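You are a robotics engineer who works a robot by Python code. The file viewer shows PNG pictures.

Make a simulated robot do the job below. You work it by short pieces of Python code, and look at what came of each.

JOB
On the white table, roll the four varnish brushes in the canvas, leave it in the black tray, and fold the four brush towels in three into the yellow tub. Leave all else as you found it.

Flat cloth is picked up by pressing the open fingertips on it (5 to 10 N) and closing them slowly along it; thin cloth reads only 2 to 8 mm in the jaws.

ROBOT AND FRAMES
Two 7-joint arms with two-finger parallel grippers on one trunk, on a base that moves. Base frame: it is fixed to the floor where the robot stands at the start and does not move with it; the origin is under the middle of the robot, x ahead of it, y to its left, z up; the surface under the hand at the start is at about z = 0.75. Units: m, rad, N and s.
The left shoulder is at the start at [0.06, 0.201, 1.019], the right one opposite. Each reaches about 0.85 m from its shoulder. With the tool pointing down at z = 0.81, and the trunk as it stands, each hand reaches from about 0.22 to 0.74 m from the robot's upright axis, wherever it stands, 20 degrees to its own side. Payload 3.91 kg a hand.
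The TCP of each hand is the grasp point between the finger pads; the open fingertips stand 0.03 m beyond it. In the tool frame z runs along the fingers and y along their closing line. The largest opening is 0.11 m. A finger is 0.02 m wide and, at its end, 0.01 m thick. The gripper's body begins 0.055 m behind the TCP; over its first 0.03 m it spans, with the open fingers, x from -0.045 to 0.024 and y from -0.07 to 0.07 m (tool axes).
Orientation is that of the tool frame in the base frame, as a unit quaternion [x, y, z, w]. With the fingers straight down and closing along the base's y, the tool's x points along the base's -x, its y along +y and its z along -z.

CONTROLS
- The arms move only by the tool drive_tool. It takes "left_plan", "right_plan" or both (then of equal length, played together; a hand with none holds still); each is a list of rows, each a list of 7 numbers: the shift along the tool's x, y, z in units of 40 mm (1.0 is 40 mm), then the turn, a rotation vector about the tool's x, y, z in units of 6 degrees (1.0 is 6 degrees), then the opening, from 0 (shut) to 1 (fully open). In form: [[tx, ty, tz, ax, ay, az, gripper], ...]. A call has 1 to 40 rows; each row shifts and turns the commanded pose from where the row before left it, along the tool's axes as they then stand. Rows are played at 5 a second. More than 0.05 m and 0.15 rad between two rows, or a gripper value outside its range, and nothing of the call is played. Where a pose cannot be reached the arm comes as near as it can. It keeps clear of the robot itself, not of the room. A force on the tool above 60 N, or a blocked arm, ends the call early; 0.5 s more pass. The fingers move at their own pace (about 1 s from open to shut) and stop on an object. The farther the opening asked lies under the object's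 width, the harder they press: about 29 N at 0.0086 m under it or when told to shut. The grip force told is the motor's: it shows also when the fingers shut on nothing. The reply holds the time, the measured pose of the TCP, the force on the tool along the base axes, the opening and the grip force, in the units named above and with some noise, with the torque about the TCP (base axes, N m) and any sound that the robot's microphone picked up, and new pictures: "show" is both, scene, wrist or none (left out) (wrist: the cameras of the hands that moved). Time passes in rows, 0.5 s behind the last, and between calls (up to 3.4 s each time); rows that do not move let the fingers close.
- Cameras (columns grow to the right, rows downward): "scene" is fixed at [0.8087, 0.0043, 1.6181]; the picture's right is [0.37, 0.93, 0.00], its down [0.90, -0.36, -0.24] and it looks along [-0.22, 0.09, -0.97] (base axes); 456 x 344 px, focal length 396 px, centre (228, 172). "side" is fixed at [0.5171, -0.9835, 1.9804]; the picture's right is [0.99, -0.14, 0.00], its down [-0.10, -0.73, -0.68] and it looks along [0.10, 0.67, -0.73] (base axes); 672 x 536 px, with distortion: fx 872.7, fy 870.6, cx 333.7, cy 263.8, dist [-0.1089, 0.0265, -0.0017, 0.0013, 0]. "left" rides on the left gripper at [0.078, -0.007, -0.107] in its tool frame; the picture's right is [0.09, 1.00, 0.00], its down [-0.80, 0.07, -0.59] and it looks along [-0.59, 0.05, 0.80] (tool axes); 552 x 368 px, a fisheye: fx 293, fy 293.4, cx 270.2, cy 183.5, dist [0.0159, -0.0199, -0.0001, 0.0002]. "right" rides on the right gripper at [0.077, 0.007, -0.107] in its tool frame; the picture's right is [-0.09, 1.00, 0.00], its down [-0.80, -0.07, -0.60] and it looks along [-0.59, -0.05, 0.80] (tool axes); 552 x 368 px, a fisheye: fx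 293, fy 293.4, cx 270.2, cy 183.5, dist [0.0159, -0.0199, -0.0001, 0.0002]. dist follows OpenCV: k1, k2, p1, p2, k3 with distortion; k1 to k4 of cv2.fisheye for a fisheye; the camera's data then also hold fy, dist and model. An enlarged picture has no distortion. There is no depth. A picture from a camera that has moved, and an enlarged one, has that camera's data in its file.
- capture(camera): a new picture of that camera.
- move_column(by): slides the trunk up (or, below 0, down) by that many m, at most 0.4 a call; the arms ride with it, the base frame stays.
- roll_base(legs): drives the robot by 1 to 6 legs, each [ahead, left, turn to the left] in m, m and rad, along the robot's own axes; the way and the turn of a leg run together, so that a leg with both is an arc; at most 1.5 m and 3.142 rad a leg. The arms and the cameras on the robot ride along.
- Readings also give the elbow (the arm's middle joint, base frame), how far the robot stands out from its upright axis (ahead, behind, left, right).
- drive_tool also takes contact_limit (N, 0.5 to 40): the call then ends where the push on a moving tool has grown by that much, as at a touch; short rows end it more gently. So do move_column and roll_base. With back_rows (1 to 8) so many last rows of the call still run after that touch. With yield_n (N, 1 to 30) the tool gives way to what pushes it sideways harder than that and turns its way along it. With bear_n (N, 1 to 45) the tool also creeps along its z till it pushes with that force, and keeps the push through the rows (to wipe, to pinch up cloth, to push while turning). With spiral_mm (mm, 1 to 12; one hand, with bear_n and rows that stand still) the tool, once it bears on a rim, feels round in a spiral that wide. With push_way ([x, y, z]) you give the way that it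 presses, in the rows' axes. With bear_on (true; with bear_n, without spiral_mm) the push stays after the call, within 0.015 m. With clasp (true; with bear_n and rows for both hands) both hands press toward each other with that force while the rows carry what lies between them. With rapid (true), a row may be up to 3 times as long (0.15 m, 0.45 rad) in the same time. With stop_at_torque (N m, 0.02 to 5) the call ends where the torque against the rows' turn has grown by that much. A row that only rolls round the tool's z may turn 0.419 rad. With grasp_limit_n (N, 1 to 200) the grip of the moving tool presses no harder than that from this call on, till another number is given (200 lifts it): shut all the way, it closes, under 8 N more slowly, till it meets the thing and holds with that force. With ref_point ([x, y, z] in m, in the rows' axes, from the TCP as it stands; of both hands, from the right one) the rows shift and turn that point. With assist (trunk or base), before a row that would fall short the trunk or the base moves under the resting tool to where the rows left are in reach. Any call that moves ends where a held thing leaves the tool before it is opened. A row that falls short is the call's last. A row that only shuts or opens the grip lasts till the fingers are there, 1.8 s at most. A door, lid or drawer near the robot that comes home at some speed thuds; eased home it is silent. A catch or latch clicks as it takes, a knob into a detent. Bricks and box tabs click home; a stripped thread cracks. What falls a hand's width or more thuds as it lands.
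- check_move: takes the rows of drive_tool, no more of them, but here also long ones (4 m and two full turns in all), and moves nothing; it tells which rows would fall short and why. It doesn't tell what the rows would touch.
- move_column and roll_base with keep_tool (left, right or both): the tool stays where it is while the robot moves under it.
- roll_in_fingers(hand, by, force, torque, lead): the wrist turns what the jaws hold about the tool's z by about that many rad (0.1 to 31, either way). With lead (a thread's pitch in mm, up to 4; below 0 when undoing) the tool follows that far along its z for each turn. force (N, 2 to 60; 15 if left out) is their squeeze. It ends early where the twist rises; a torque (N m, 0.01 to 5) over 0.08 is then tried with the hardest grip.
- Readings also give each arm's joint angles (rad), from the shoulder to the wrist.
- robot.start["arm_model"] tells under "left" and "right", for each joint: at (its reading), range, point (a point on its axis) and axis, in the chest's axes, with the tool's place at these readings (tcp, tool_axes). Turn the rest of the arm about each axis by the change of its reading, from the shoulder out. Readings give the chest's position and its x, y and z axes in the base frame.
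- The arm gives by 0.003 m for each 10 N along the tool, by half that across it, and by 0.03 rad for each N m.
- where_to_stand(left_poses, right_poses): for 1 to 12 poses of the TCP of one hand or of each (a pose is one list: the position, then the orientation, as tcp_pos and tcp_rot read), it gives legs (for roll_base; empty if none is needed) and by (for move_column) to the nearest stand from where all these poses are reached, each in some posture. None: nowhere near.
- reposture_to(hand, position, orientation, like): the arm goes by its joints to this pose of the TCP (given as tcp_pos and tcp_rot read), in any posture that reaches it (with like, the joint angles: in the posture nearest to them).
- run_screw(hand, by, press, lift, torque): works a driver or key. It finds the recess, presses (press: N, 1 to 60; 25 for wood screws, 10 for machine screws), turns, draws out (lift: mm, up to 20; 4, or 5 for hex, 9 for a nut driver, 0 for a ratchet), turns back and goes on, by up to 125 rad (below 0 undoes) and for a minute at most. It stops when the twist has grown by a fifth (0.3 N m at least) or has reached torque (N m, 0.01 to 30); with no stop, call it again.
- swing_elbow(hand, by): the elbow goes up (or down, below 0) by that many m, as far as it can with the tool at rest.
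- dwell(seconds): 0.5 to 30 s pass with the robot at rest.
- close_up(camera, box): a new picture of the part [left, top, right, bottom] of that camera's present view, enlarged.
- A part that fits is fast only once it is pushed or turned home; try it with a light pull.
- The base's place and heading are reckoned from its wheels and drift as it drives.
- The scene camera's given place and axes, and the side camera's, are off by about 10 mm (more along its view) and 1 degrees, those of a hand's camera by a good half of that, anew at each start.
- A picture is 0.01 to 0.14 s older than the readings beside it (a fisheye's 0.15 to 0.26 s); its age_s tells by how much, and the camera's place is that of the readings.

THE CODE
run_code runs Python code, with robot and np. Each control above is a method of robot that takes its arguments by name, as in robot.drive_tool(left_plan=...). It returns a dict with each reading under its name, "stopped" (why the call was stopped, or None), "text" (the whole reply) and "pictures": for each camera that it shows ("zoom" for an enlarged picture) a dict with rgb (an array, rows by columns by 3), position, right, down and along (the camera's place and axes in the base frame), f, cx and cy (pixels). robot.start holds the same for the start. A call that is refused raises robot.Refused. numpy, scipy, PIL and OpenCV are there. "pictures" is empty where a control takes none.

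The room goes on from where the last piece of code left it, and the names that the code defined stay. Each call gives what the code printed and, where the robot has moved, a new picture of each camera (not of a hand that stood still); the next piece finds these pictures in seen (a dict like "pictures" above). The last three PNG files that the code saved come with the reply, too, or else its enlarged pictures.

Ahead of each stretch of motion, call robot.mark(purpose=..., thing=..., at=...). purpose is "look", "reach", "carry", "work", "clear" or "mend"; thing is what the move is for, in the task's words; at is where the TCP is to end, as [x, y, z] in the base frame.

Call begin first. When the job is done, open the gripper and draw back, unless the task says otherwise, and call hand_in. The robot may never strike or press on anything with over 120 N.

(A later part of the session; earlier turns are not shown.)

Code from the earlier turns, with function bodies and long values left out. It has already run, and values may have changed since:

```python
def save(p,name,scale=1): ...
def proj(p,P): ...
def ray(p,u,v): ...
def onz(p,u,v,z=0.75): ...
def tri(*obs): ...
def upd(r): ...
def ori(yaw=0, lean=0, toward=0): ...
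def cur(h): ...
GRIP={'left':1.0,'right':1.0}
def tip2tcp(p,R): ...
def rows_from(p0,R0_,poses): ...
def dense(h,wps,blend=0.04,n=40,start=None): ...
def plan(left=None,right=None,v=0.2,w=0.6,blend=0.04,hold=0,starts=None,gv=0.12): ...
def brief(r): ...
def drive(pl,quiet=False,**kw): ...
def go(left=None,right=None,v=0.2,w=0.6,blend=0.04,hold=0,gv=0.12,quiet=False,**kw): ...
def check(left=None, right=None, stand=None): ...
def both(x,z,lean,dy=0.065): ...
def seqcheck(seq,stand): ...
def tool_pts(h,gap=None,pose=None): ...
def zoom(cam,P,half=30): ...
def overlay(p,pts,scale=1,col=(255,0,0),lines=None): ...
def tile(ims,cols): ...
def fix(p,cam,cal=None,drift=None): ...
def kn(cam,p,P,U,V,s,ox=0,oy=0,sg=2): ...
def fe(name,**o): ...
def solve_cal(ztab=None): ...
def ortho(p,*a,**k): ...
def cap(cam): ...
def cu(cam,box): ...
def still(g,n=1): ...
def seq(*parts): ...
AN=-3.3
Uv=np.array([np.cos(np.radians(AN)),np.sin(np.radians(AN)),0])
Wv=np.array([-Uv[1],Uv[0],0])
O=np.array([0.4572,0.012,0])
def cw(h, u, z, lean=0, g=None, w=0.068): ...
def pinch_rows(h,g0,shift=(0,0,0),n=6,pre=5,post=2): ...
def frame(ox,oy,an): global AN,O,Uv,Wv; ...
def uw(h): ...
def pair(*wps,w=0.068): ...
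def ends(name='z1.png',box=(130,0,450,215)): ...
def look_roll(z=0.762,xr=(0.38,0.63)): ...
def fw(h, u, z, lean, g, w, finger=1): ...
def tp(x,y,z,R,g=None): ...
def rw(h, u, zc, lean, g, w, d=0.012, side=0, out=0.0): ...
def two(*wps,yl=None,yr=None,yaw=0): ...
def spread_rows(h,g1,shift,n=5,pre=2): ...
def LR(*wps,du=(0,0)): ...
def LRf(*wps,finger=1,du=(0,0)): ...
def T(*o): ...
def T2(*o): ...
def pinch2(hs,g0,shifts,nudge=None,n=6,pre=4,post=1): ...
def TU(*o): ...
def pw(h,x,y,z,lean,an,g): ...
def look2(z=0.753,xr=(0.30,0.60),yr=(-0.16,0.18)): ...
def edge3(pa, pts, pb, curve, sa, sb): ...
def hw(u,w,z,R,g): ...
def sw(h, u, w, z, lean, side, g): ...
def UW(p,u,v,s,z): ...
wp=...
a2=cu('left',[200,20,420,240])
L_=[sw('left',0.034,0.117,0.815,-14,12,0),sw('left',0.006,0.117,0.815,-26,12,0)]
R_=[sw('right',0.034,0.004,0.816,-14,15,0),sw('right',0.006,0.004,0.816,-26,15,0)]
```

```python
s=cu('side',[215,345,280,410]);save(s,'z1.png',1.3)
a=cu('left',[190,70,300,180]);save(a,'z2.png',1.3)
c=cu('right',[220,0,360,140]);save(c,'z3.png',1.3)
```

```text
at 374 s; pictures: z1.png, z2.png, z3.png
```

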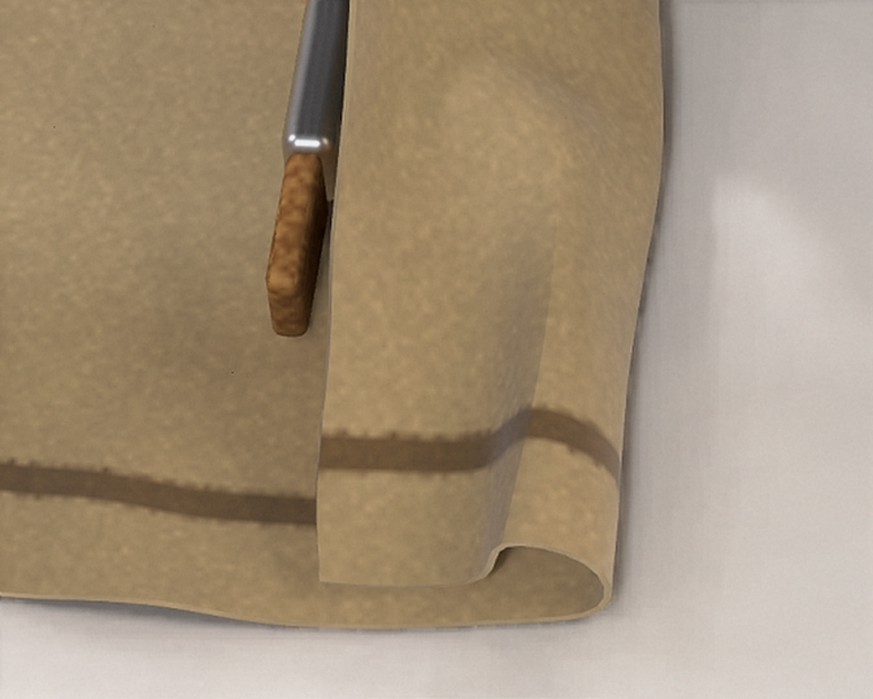

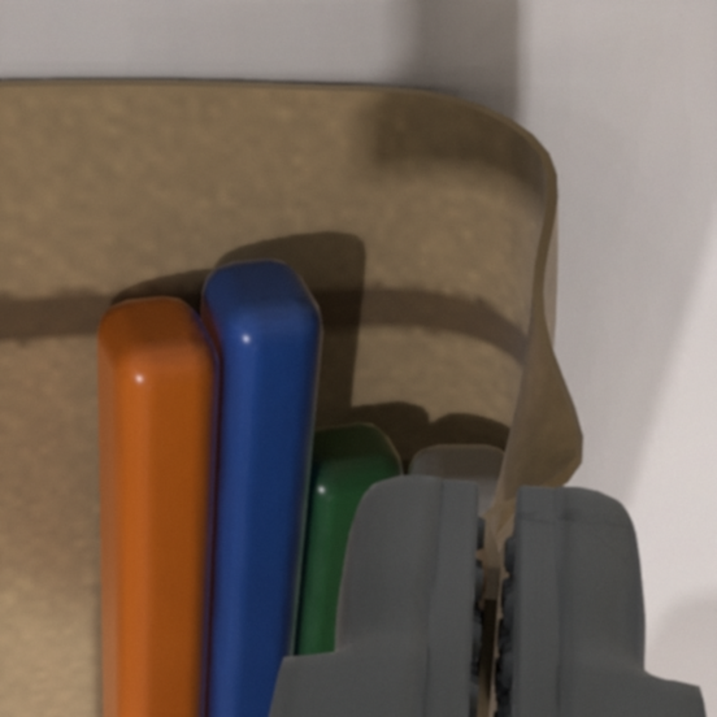

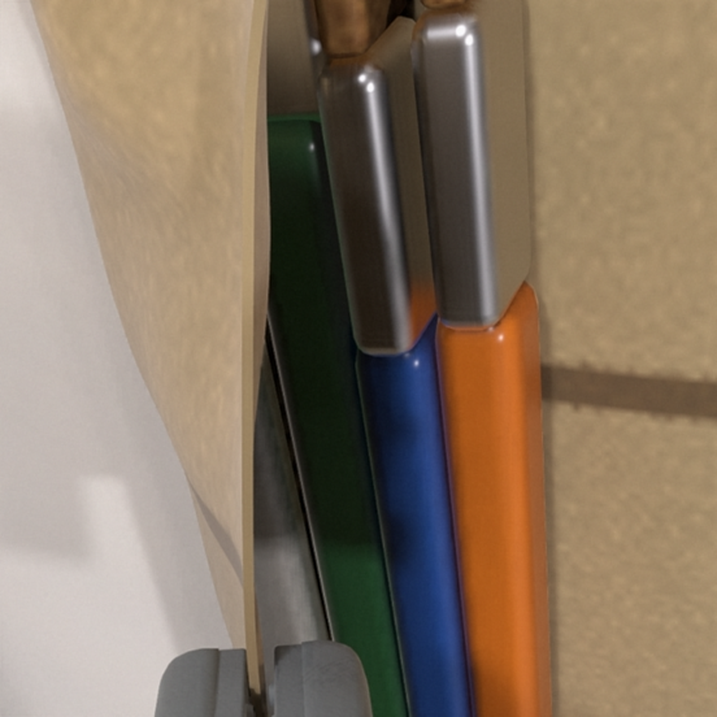

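```python
print('orange near side',UW(c,553,700,1.3,0.757),UW(c,532,100,1.3,0.757),UW(a,100,400,1.3,0.76),UW(a,102,700,1.3,0.76))
print('white end',UW(a,410,470,1.3,0.76),UW(a,505,460,1.3,0.76))
Rs=ori(AN,-35,AN)
L_=[sw('left',0.006,0.117,0.8155,-26,12,0.012),sw('left',-0.008,0.125,0.830,-26,12,0.02),hw(-0.06,0.06,0.815,ori(AN-40,-30,AN),0.06),hw(-0.04,0.01,0.775,Rs,0.075),hw(-0.024,0.008,0.758,Rs,0.075)]
R_=[sw('right',0.006,0.004,0.816,-26,15,0),sw('right',0.008,0.004,0.816,-22,15,0),sw('right',0.016,0.004,0.816,5,15,0),sw('right',0.02,0.004,0.816,20,15,0),sw('right',0.02,0.004,0.816,20,15,0)]
print(check(L_,R_))
print(check(L_+[L_[-1]]*2,R_+[sw('right',0.012,0.004,0.838,20,15,0),sw('right',-0.002,0.004,0.835,20,15,0)]))
```

```text
orange near side [-0.0115  0.0485  0.757 ] [-0.0103 -0.0437  0.757 ] [-0.0135  0.0991  0.76  ] [-0.0133  0.0507  0.76  ]
white end [0.026  0.0822 0.76  ] [0.0395 0.0815 0.76  ]
every row is in reach
every row is in reach
at 374 s; pictures: scene, side
```

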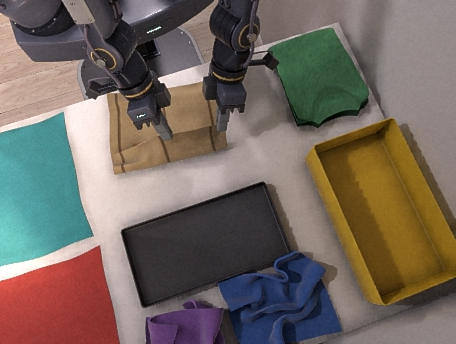

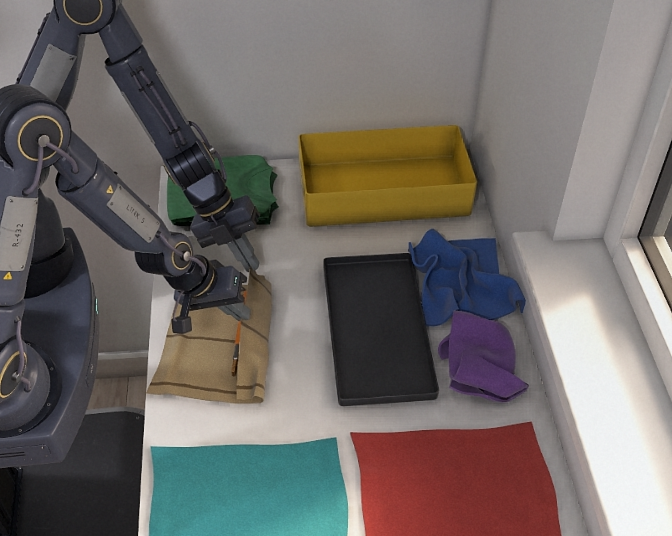

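```python
Rs=ori(AN,-30,AN)
L_=[sw('left',-0.005,0.108,0.781,-35,12,0.0),sw('left',-0.005,0.108,0.781,-35,12,0.012),sw('left',-0.022,0.113,0.803,-35,12,0.016)]
robot.mark(purpose='work',thing='canvas',at=[float(x) for x in L_[0][0]])
r=go(left=L_,v=[0.06,0.06,0.06],blend=0.002,gv=0.03,quiet=True)
L_=[hw(-0.06,0.075,0.812,ori(AN-45,-30,AN),0.05),hw(-0.048,0.015,0.785,Rs,0.075),hw(-0.034,0.008,0.766,Rs,0.075)]
R_=[sw('right',0.012,0.004,0.816,0,15,0),sw('right',0.015,0.004,0.816,20,15,0),sw('right',0.015,0.004,0.816,20,15,0)]
print(robot.check_move(**plan(L_,R_,v=0.12))['text'])
robot.mark(purpose='reach',thing='varnish brushes',at=[float(x) for x in L_[-1][0]])
r=go(L_,R_,v=0.12,w=0.6,blend=0.015,hold=1)
print(uw('left'),uw('right'));look2(0.765,(0.32,0.64),(-0.16,0.18))
```

```text
every row is in reach
t=380.2 stopped=None
 left p=[0.4442, 0.0181, 0.7919] F=[0.5, 0.0, 0.1] gap=0.0740 gf=0.0 j=[-0.99, 0.98, -0.48, 2.26, 0.35, -0.31, 0.11]
 right p=[0.5152, -0.0078, 0.8434] F=[-0.1, 0.2, 0.2] gap=0.0018 gf=17.6 j=[-0.1, 0.93, 0.26, 1.52, -0.18, 0.99, -0.96]
 base [0.0583, 0.0003, -0.002] chest z 1.018
 left joints allow a turn about the tool's z of: [3.84, -4.887] | right joints allow a turn about the tool's z of: [4.363, -2.618]
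[-0.0346  0.0079  0.7659] [0.015  0.0047 0.8162]
at 380 s; pictures: scene, right, left, side, o1.png, z1.png
```

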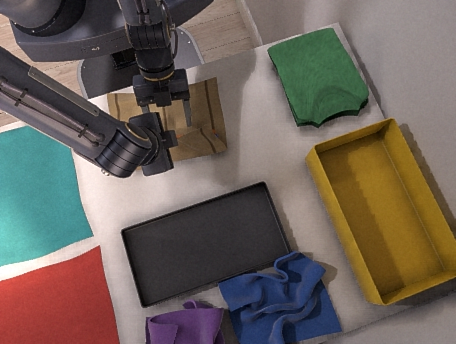

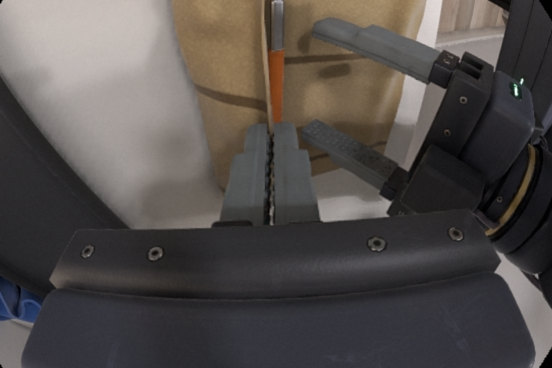

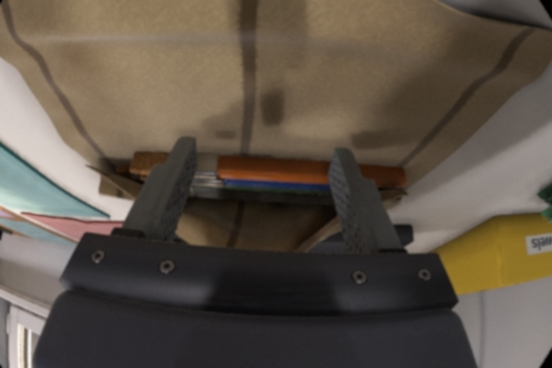

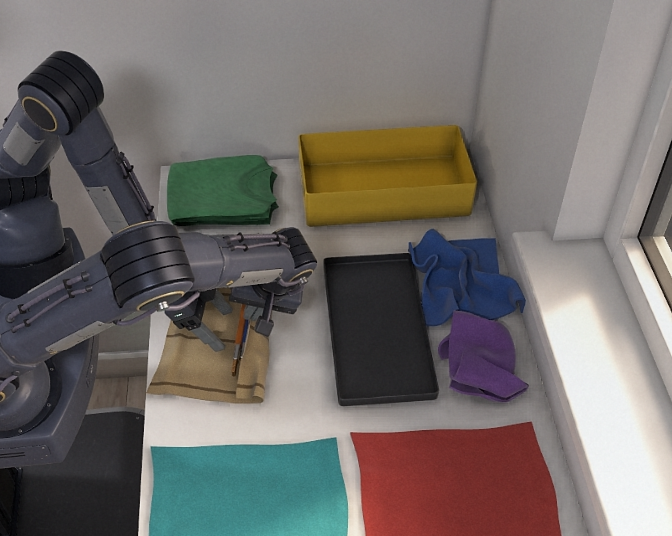

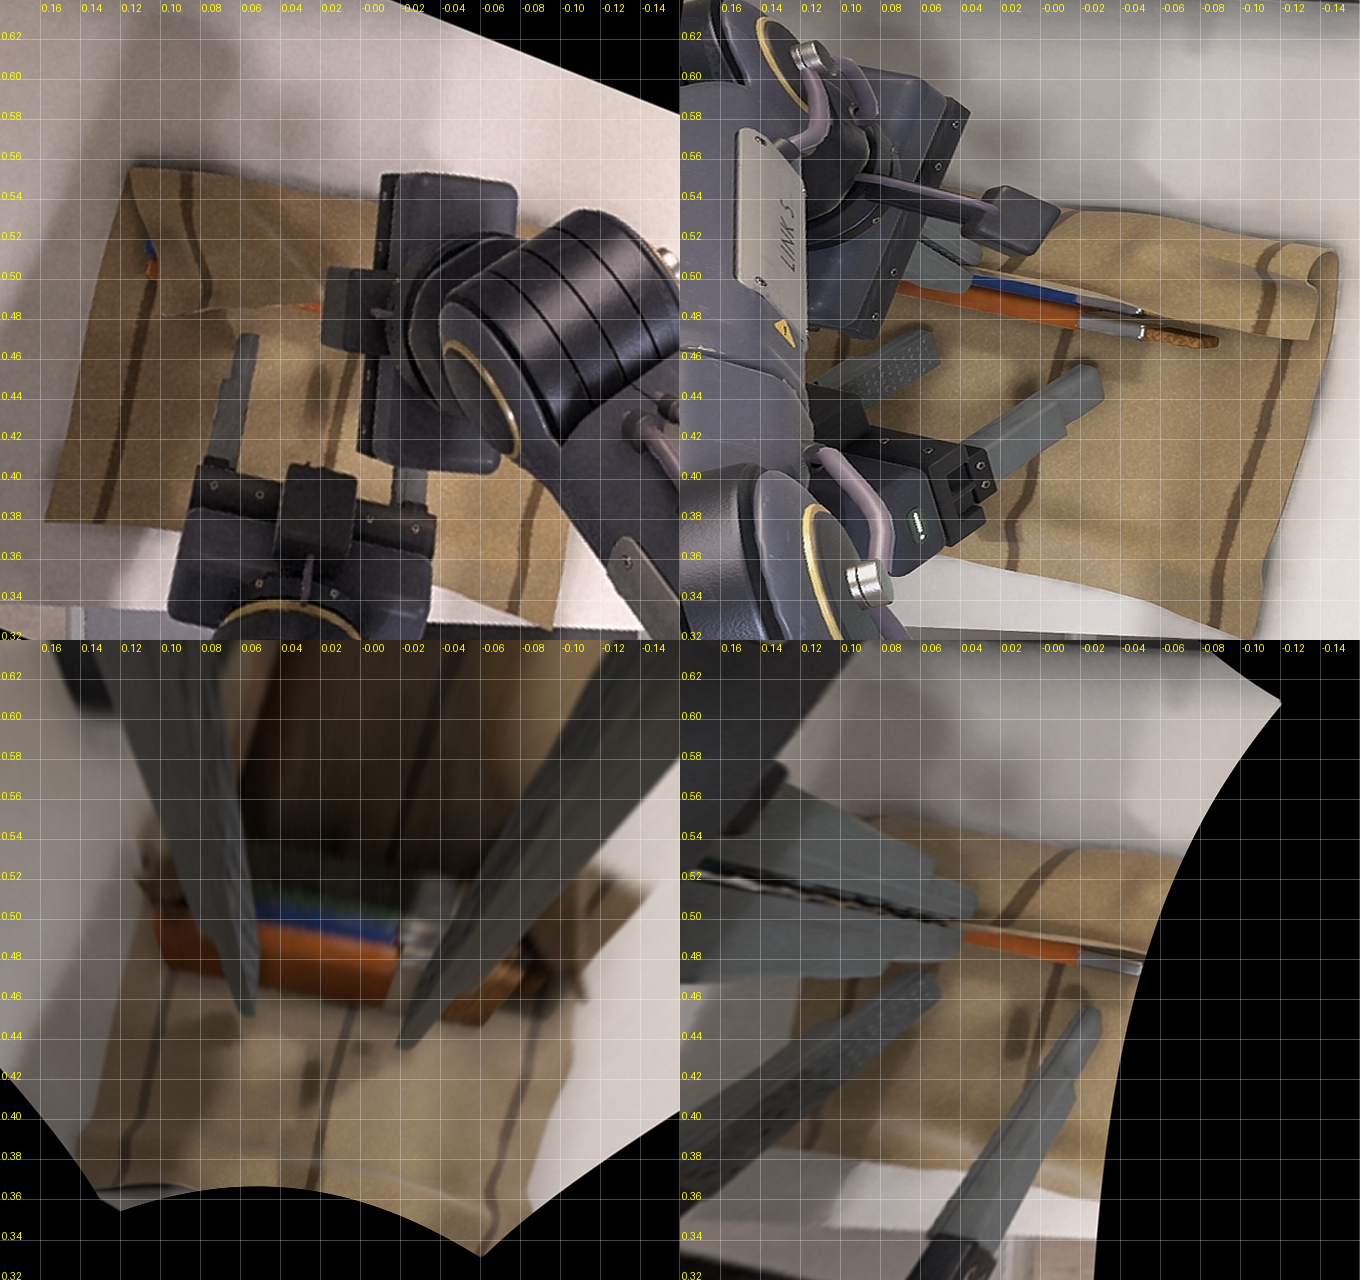

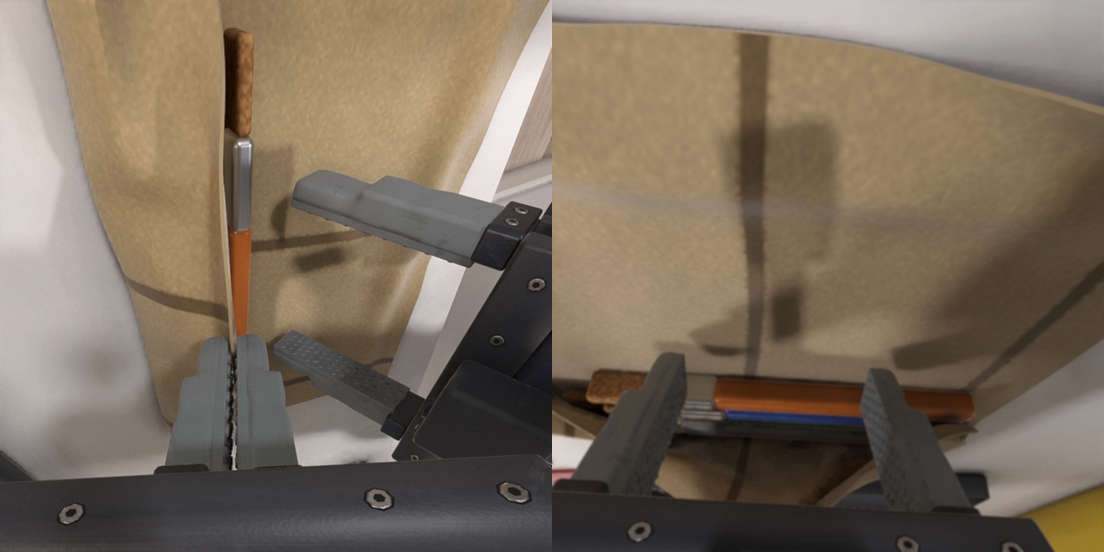

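```python
L_=[hw(-0.0245,0.003,0.760,Rs,0.066),hw(-0.0212,0.003,0.7575,Rs,0.066),hw(-0.0210,0.003,0.7553,Rs,0.066)]
robot.mark(purpose='work',thing='canvas',at=[float(x) for x in L_[-1][0]])
r=go(left=L_,v=[0.04,0.02,0.01],blend=0.002,hold=2)
R_=[sw('right',0.012,0.004,0.836,20,15,0)]
robot.mark(purpose='work',thing='canvas',at=[float(x) for x in R_[-1][0]])
r=go(right=R_,v=0.02,hold=2)
print(uw('left'),uw('right'))
a=cu('left',[90,120,450,260]);save(a,'z1.png',1.6)
s=cu('side',[205,315,290,410]);save(s,'z2.png',1.3);save(cu('scene',[100,90,240,190]),'z3.png',1.6)
```

```text
t=381.7 stopped=None
 left p=[0.4568, 0.0102, 0.7825] F=[0.0, 0.2, 1.8] gap=0.0660 gf=0.0 j=[-0.97, 1.03, -0.47, 2.2, 0.35, -0.3, 0.11]
 right p=[0.5152, -0.0079, 0.8434] F=[0.0, 0.2, 0.2] gap=0.0018 gf=17.8 j=[-0.1, 0.93, 0.26, 1.52, -0.18, 0.99, -0.96]
 base [0.0583, 0.0004, -0.002] chest z 1.018
 left joints allow a turn about the tool's z of: [3.665, -4.887]
t=383.4 stopped=None
 left p=[0.4568, 0.0102, 0.7825] F=[0.0, 0.2, 1.8] gap=0.0660 gf=0.1 j=[-0.97, 1.03, -0.47, 2.2, 0.35, -0.3, 0.11]
 right p=[0.5119, -0.0076, 0.8631] F=[0.2, 0.2, -0.3] gap=0.0018 gf=17.7 j=[-0.11, 0.89, 0.27, 1.54, -0.16, 1.02, -0.94]
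 base [0.0583, 0.0003, -0.002] chest z 1.018
 right joints allow a turn about the tool's z of: [4.189, -2.618]
[-0.0206  0.0028  0.7565] [0.0117 0.0042 0.8359]
at 384 s; pictures: scene, right, left, side, z1.png, z2.png, z3.png
```

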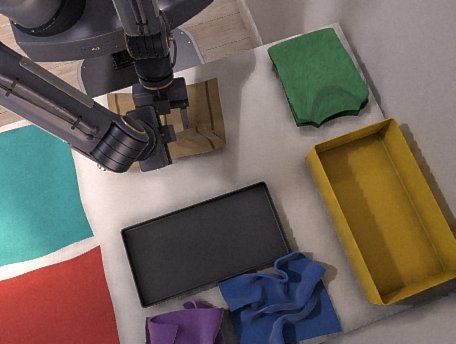

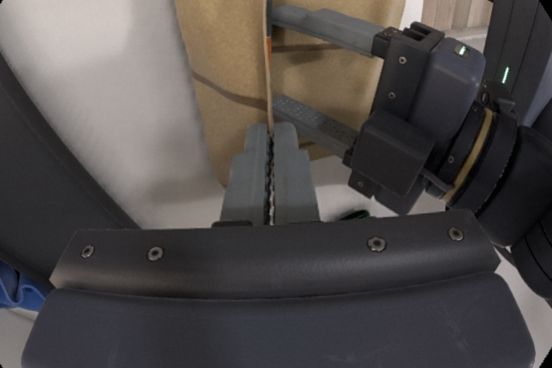

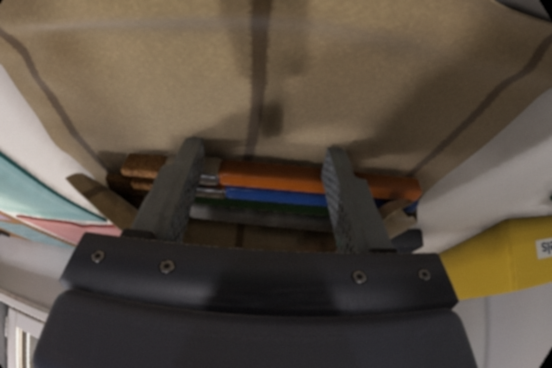

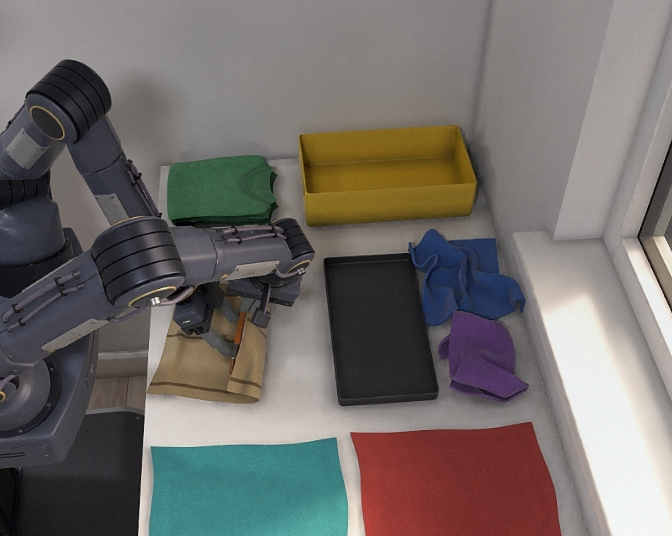

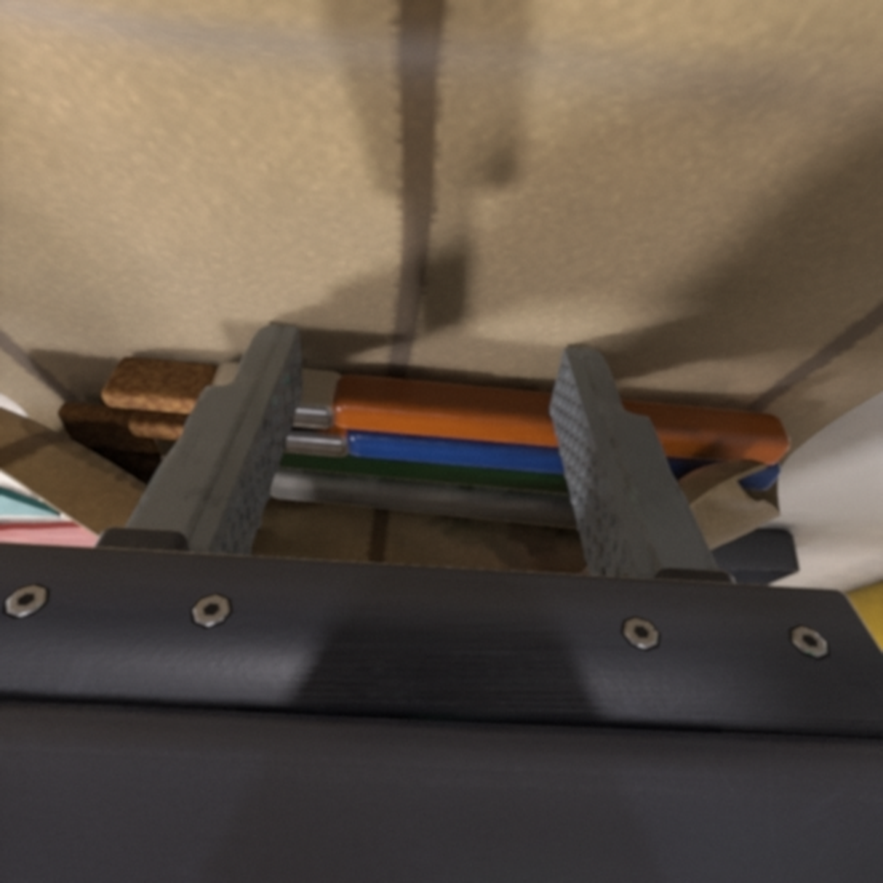

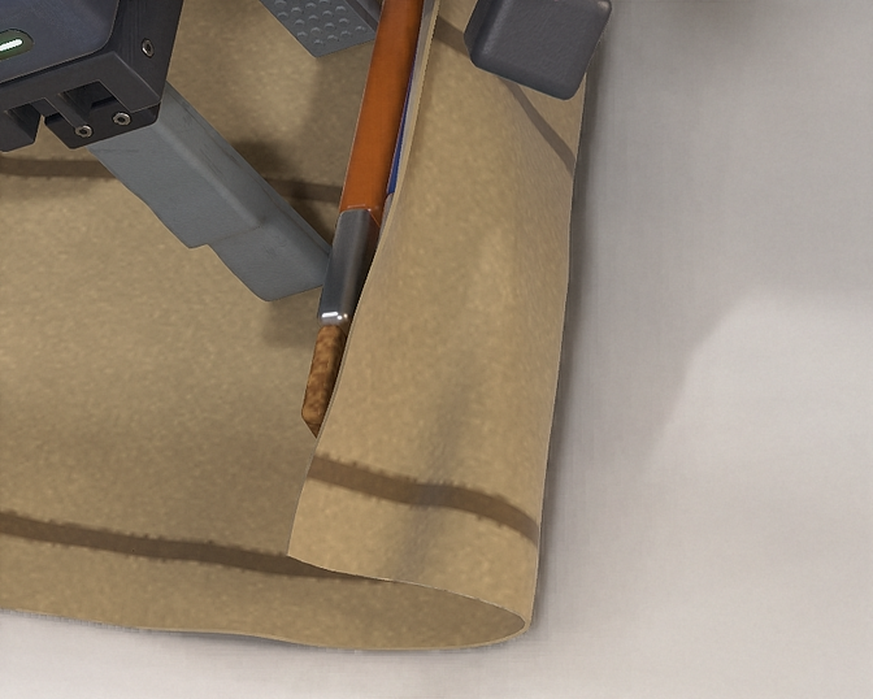

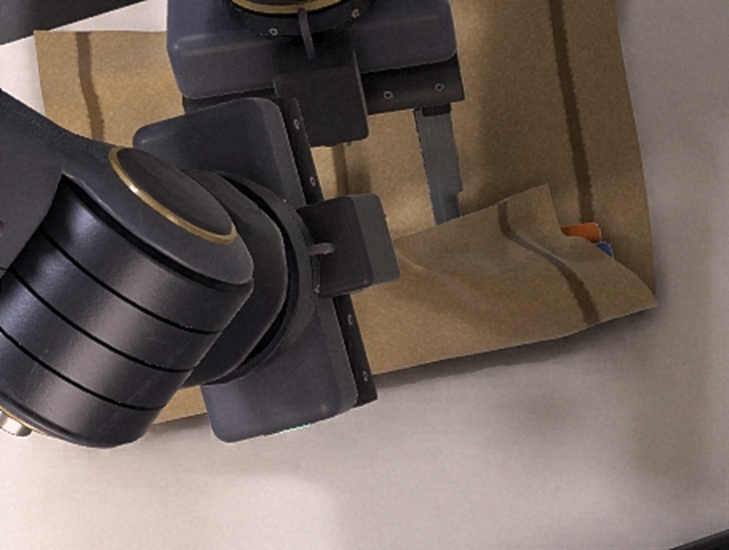

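```python
def UZ(p,u,v,s,uu):
    d=ray(p,u/s,v/s);c=np.asarray(p['position']);t=(uu-(c-O)@Uv)/(d@Uv);X=c+t*d;return np.round([uu,(X-O)@Wv,X[2]],4).tolist()
a=cu('left',[190,150,340,250]);save(a,'z1.png',1.6)
print(a['rgb'].shape, np.round([(a['position']-O)@Uv,a['position'][2]],3))
for v in range(100,460,30): print(v,[UZ(a,440,v,1.6,uu)[2] for uu in(-0.012,0.0,0.01,0.02,0.03)])
look2(0.765,(0.32,0.64),(-0.16,0.18));save(a,'z1.png',1.6)
```

```text
(552, 552, 3) [-0.161  0.833]
100 [0.7404, 0.7329, 0.7267, 0.7204, 0.7142]
130 [0.744, 0.7368, 0.7308, 0.7248, 0.7188]
160 [0.7475, 0.7406, 0.7349, 0.7291, 0.7234]
190 [0.751, 0.7444, 0.7389, 0.7334, 0.7279]
220 [0.7545, 0.7481, 0.7429, 0.7376, 0.7323]
250 [0.7578, 0.7518, 0.7467, 0.7417, 0.7366]
280 [0.7612, 0.7554, 0.7506, 0.7457, 0.7409]
310 [0.7645, 0.7589, 0.7543, 0.7497, 0.7451]
340 [0.7677, 0.7624, 0.758, 0.7536, 0.7493]
370 [0.7709, 0.7659, 0.7617, 0.7575, 0.7533]
400 [0.774, 0.7692, 0.7653, 0.7613, 0.7573]
430 [0.7771, 0.7726, 0.7688, 0.765, 0.7613]
at 384 s; pictures: o1.png, z1.png
```

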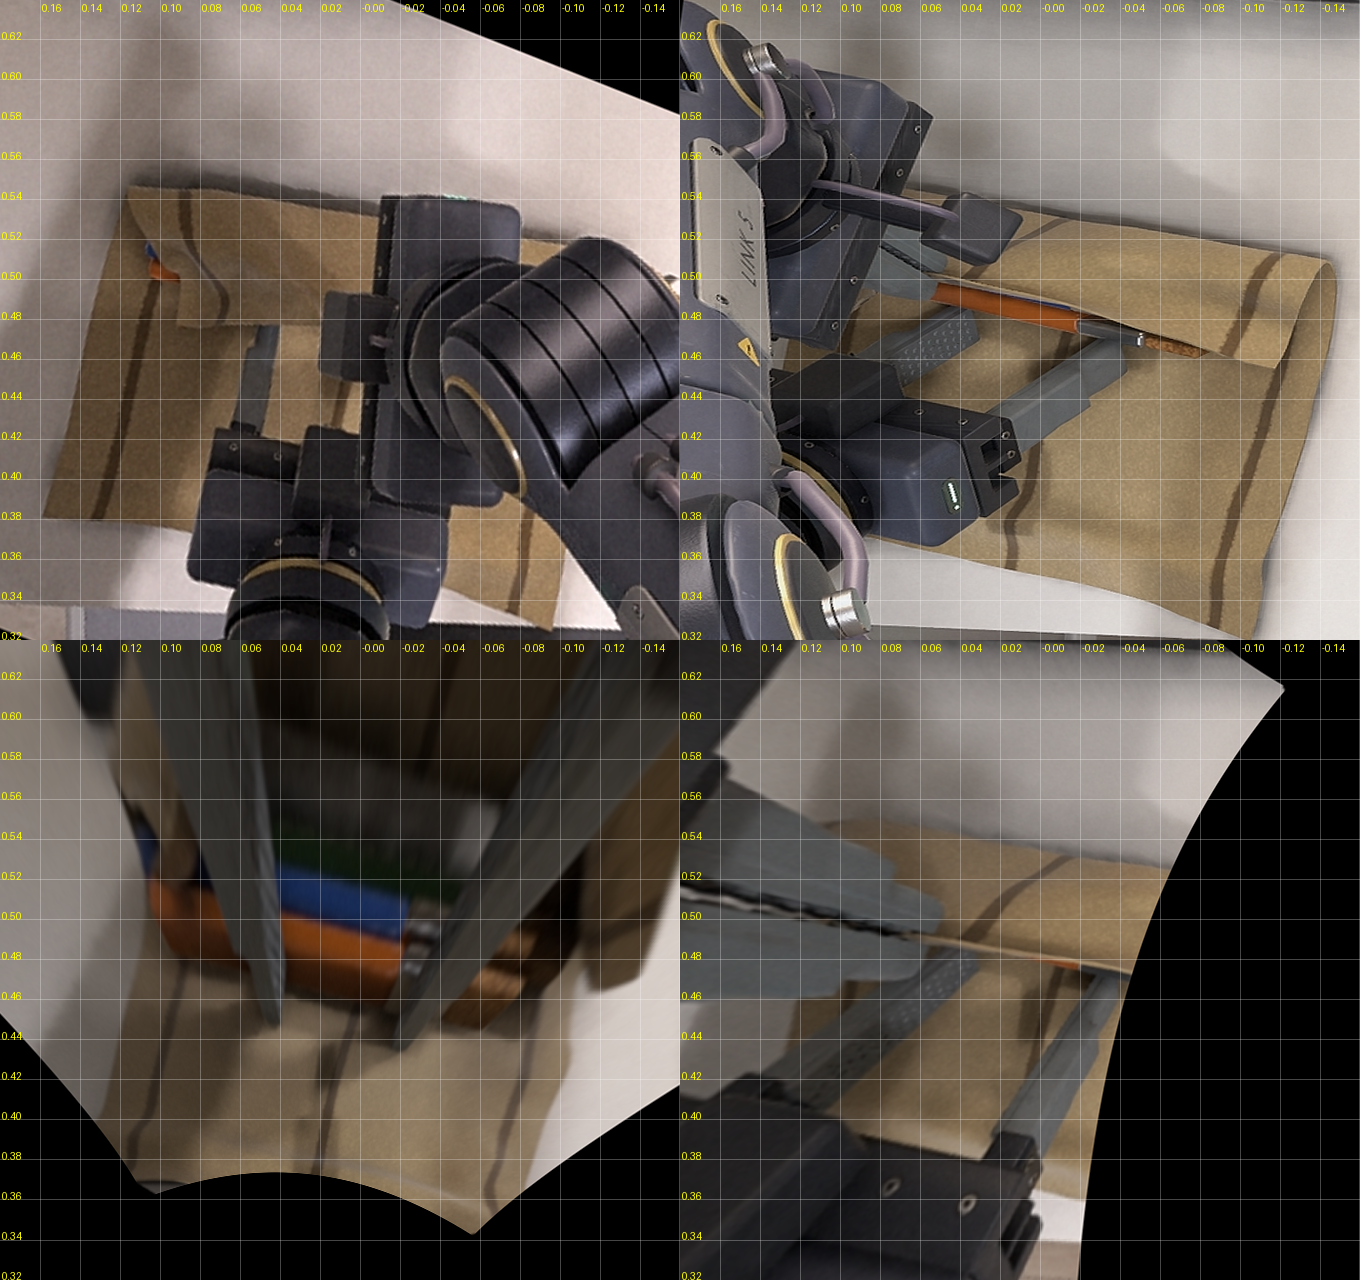

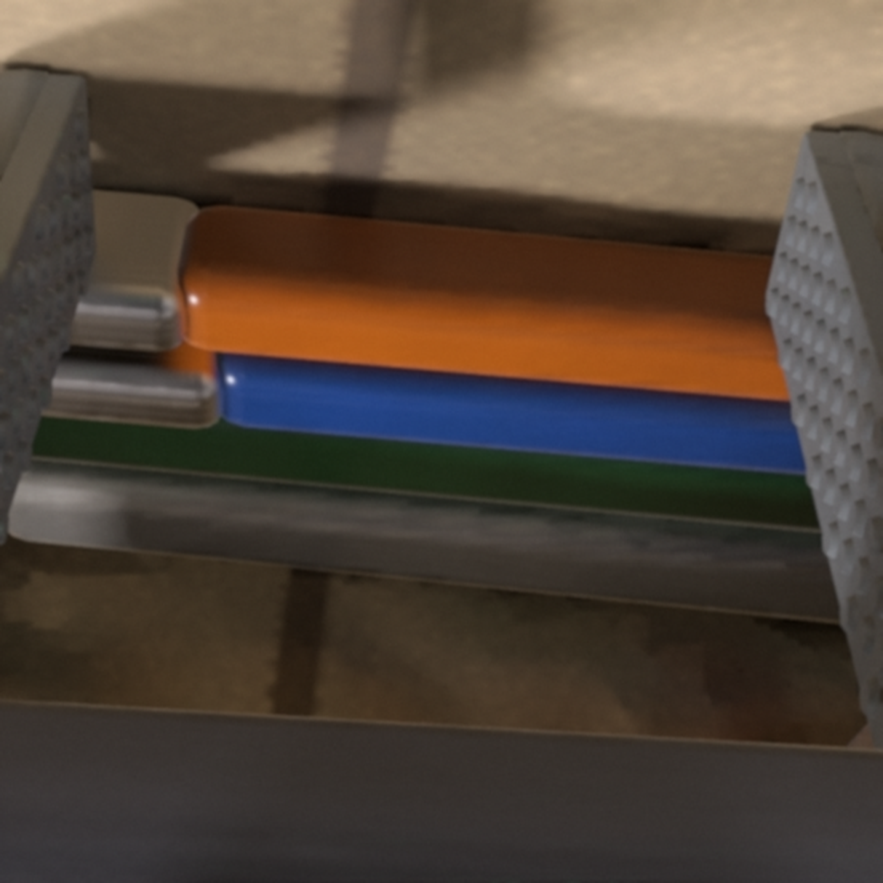

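```python
R_=[sw('right',0.002,0.004,0.833,30,12,0),sw('right',-0.012,0.004,0.823,40,8,0),sw('right',-0.022,0.004,0.810,44,6,0)]
print(robot.check_move(**plan(right=R_,v=0.02))['text'])
robot.mark(purpose='work',thing='canvas',at=[float(x) for x in R_[-1][0]])
r=go(right=R_,v=0.025,w=0.25,blend=0.005,hold=2)
print(uw('left'),uw('right'))
a=cu('left',[170,140,360,260]);save(a,'z1.png',1.6)
s=cu('side',[205,315,290,410]);save(s,'z2.png',1.3);save(cu('scene',[100,90,240,190]),'z3.png',1.6)
```

```text
every row is in reach
t=386.4 stopped=None
 left p=[0.4569, 0.0102, 0.7825] F=[0.2, 0.1, 1.8] gap=0.0660 gf=0.1 j=[-0.97, 1.03, -0.47, 2.2, 0.35, -0.3, 0.11]
 right p=[0.49, 0.0014, 0.8321] F=[0.1, 0.1, 0.6] gap=0.0018 gf=17.5 j=[-0.12, 1.17, 0.26, 1.24, -0.08, 1.46, -0.92]
 base [0.0583, 0.0003, -0.002] chest z 1.018
 right joints allow a turn about the tool's z of: [4.363, -2.618]
[-0.0205  0.0028  0.7565] [-0.022   0.0035  0.8106]
at 386 s; pictures: scene, right, side, z1.png, z2.png, z3.png
```

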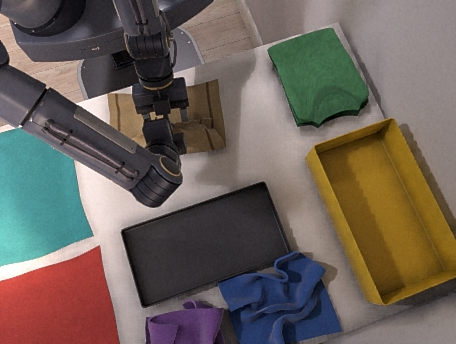

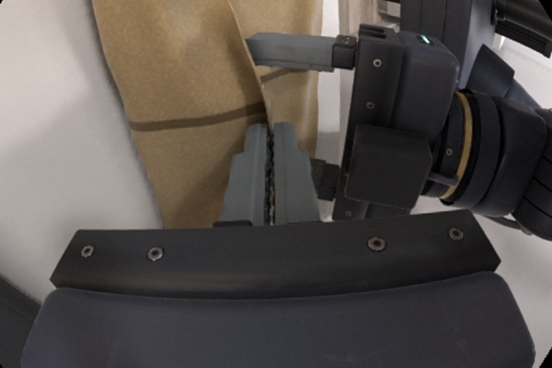

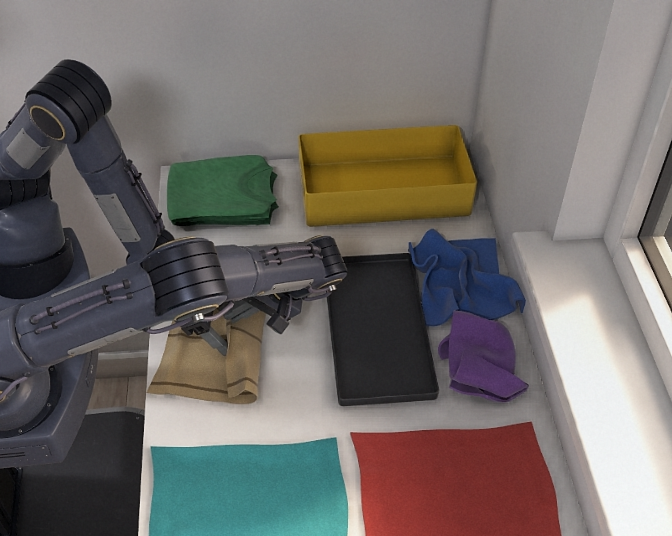

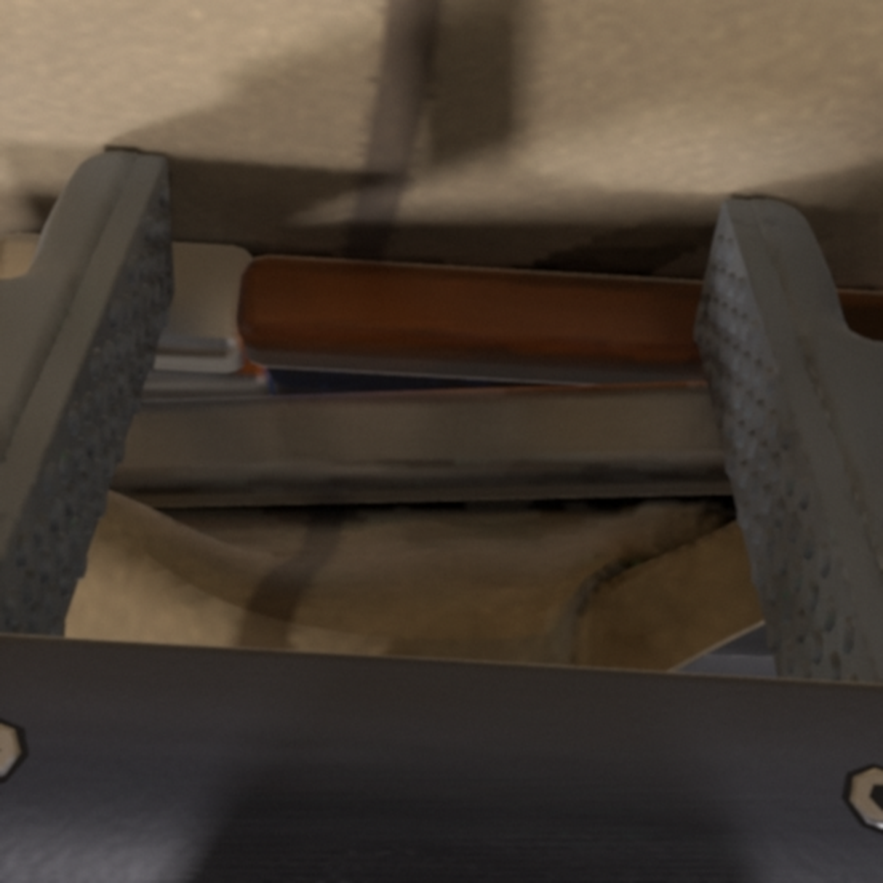

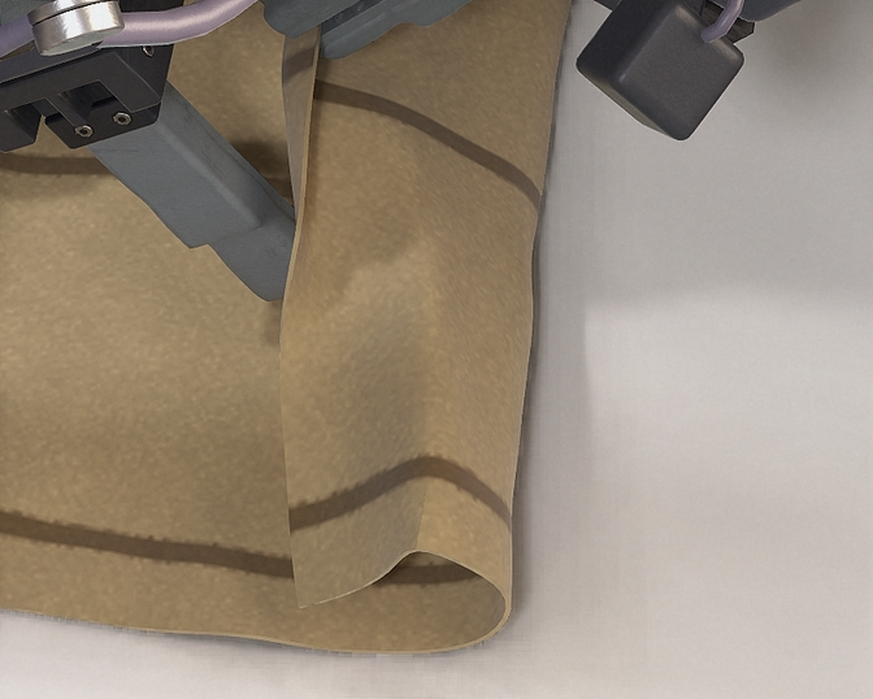

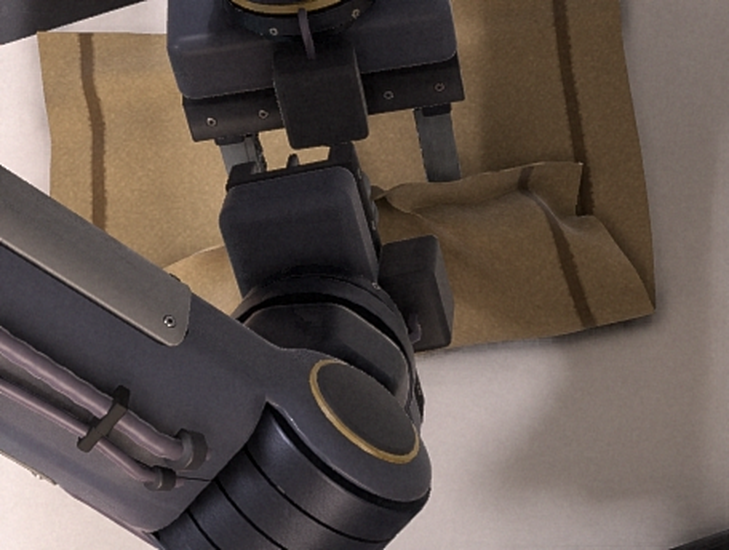

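```python
for col,vs in((200,(245,335,370,400,470,505)),(440,(265,350,385,465,503)),(690,(280,360,385,465,495))):
    for v in vs: print(col,v,[UZ(a,col,v,1.6,uu)[1:] for uu in(-0.012,0.0,0.01,0.02)])
a3=cu('left',[70,120,470,260]);save(a3,'z3.png',2)
look2(0.765,(0.32,0.64),(-0.16,0.18))
```

```text
200 245 [[-0.0285, 0.7536], [-0.0307, 0.7472], [-0.0326, 0.7419], [-0.0345, 0.7366]]
200 335 [[-0.0269, 0.7664], [-0.029, 0.761], [-0.0308, 0.7566], [-0.0326, 0.7521]]
200 370 [[-0.0263, 0.7712], [-0.0283, 0.7662], [-0.0301, 0.762], [-0.0318, 0.7579]]
200 400 [[-0.0258, 0.7751], [-0.0278, 0.7705], [-0.0295, 0.7666], [-0.0312, 0.7627]]
200 470 [[-0.0246, 0.7841], [-0.0266, 0.7802], [-0.0282, 0.7769], [-0.0298, 0.7737]]
200 505 [[-0.0241, 0.7885], [-0.026, 0.7849], [-0.0276, 0.7819], [-0.0292, 0.7789]]
440 265 [[0.0028, 0.7541], [0.003, 0.7478], [0.0032, 0.7425], [0.0034, 0.7372]]
440 350 [[0.0034, 0.7662], [0.0037, 0.7609], [0.0039, 0.7564], [0.0042, 0.7519]]
440 385 [[0.0036, 0.771], [0.004, 0.7661], [0.0042, 0.7619], [0.0045, 0.7577]]
440 465 [[0.0042, 0.7816], [0.0045, 0.7775], [0.0049, 0.774], [0.0052, 0.7706]]
440 503 [[0.0044, 0.7864], [0.0048, 0.7827], [0.0051, 0.7795], [0.0055, 0.7764]]
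690 280 [[0.0358, 0.7537], [0.0387, 0.7473], [0.0411, 0.742], [0.0436, 0.7367]]
690 360 [[0.0355, 0.7653], [0.0384, 0.7598], [0.0408, 0.7553], [0.0432, 0.7507]]
690 385 [[0.0354, 0.7688], [0.0383, 0.7636], [0.0407, 0.7593], [0.0431, 0.755]]
690 465 [[0.0351, 0.7795], [0.038, 0.7752], [0.0403, 0.7716], [0.0427, 0.7681]]
690 495 [[0.035, 0.7834], [0.0378, 0.7794], [0.0402, 0.7761], [0.0426, 0.7728]]
at 386 s; pictures: z3.png, o1.png, z1.png
```

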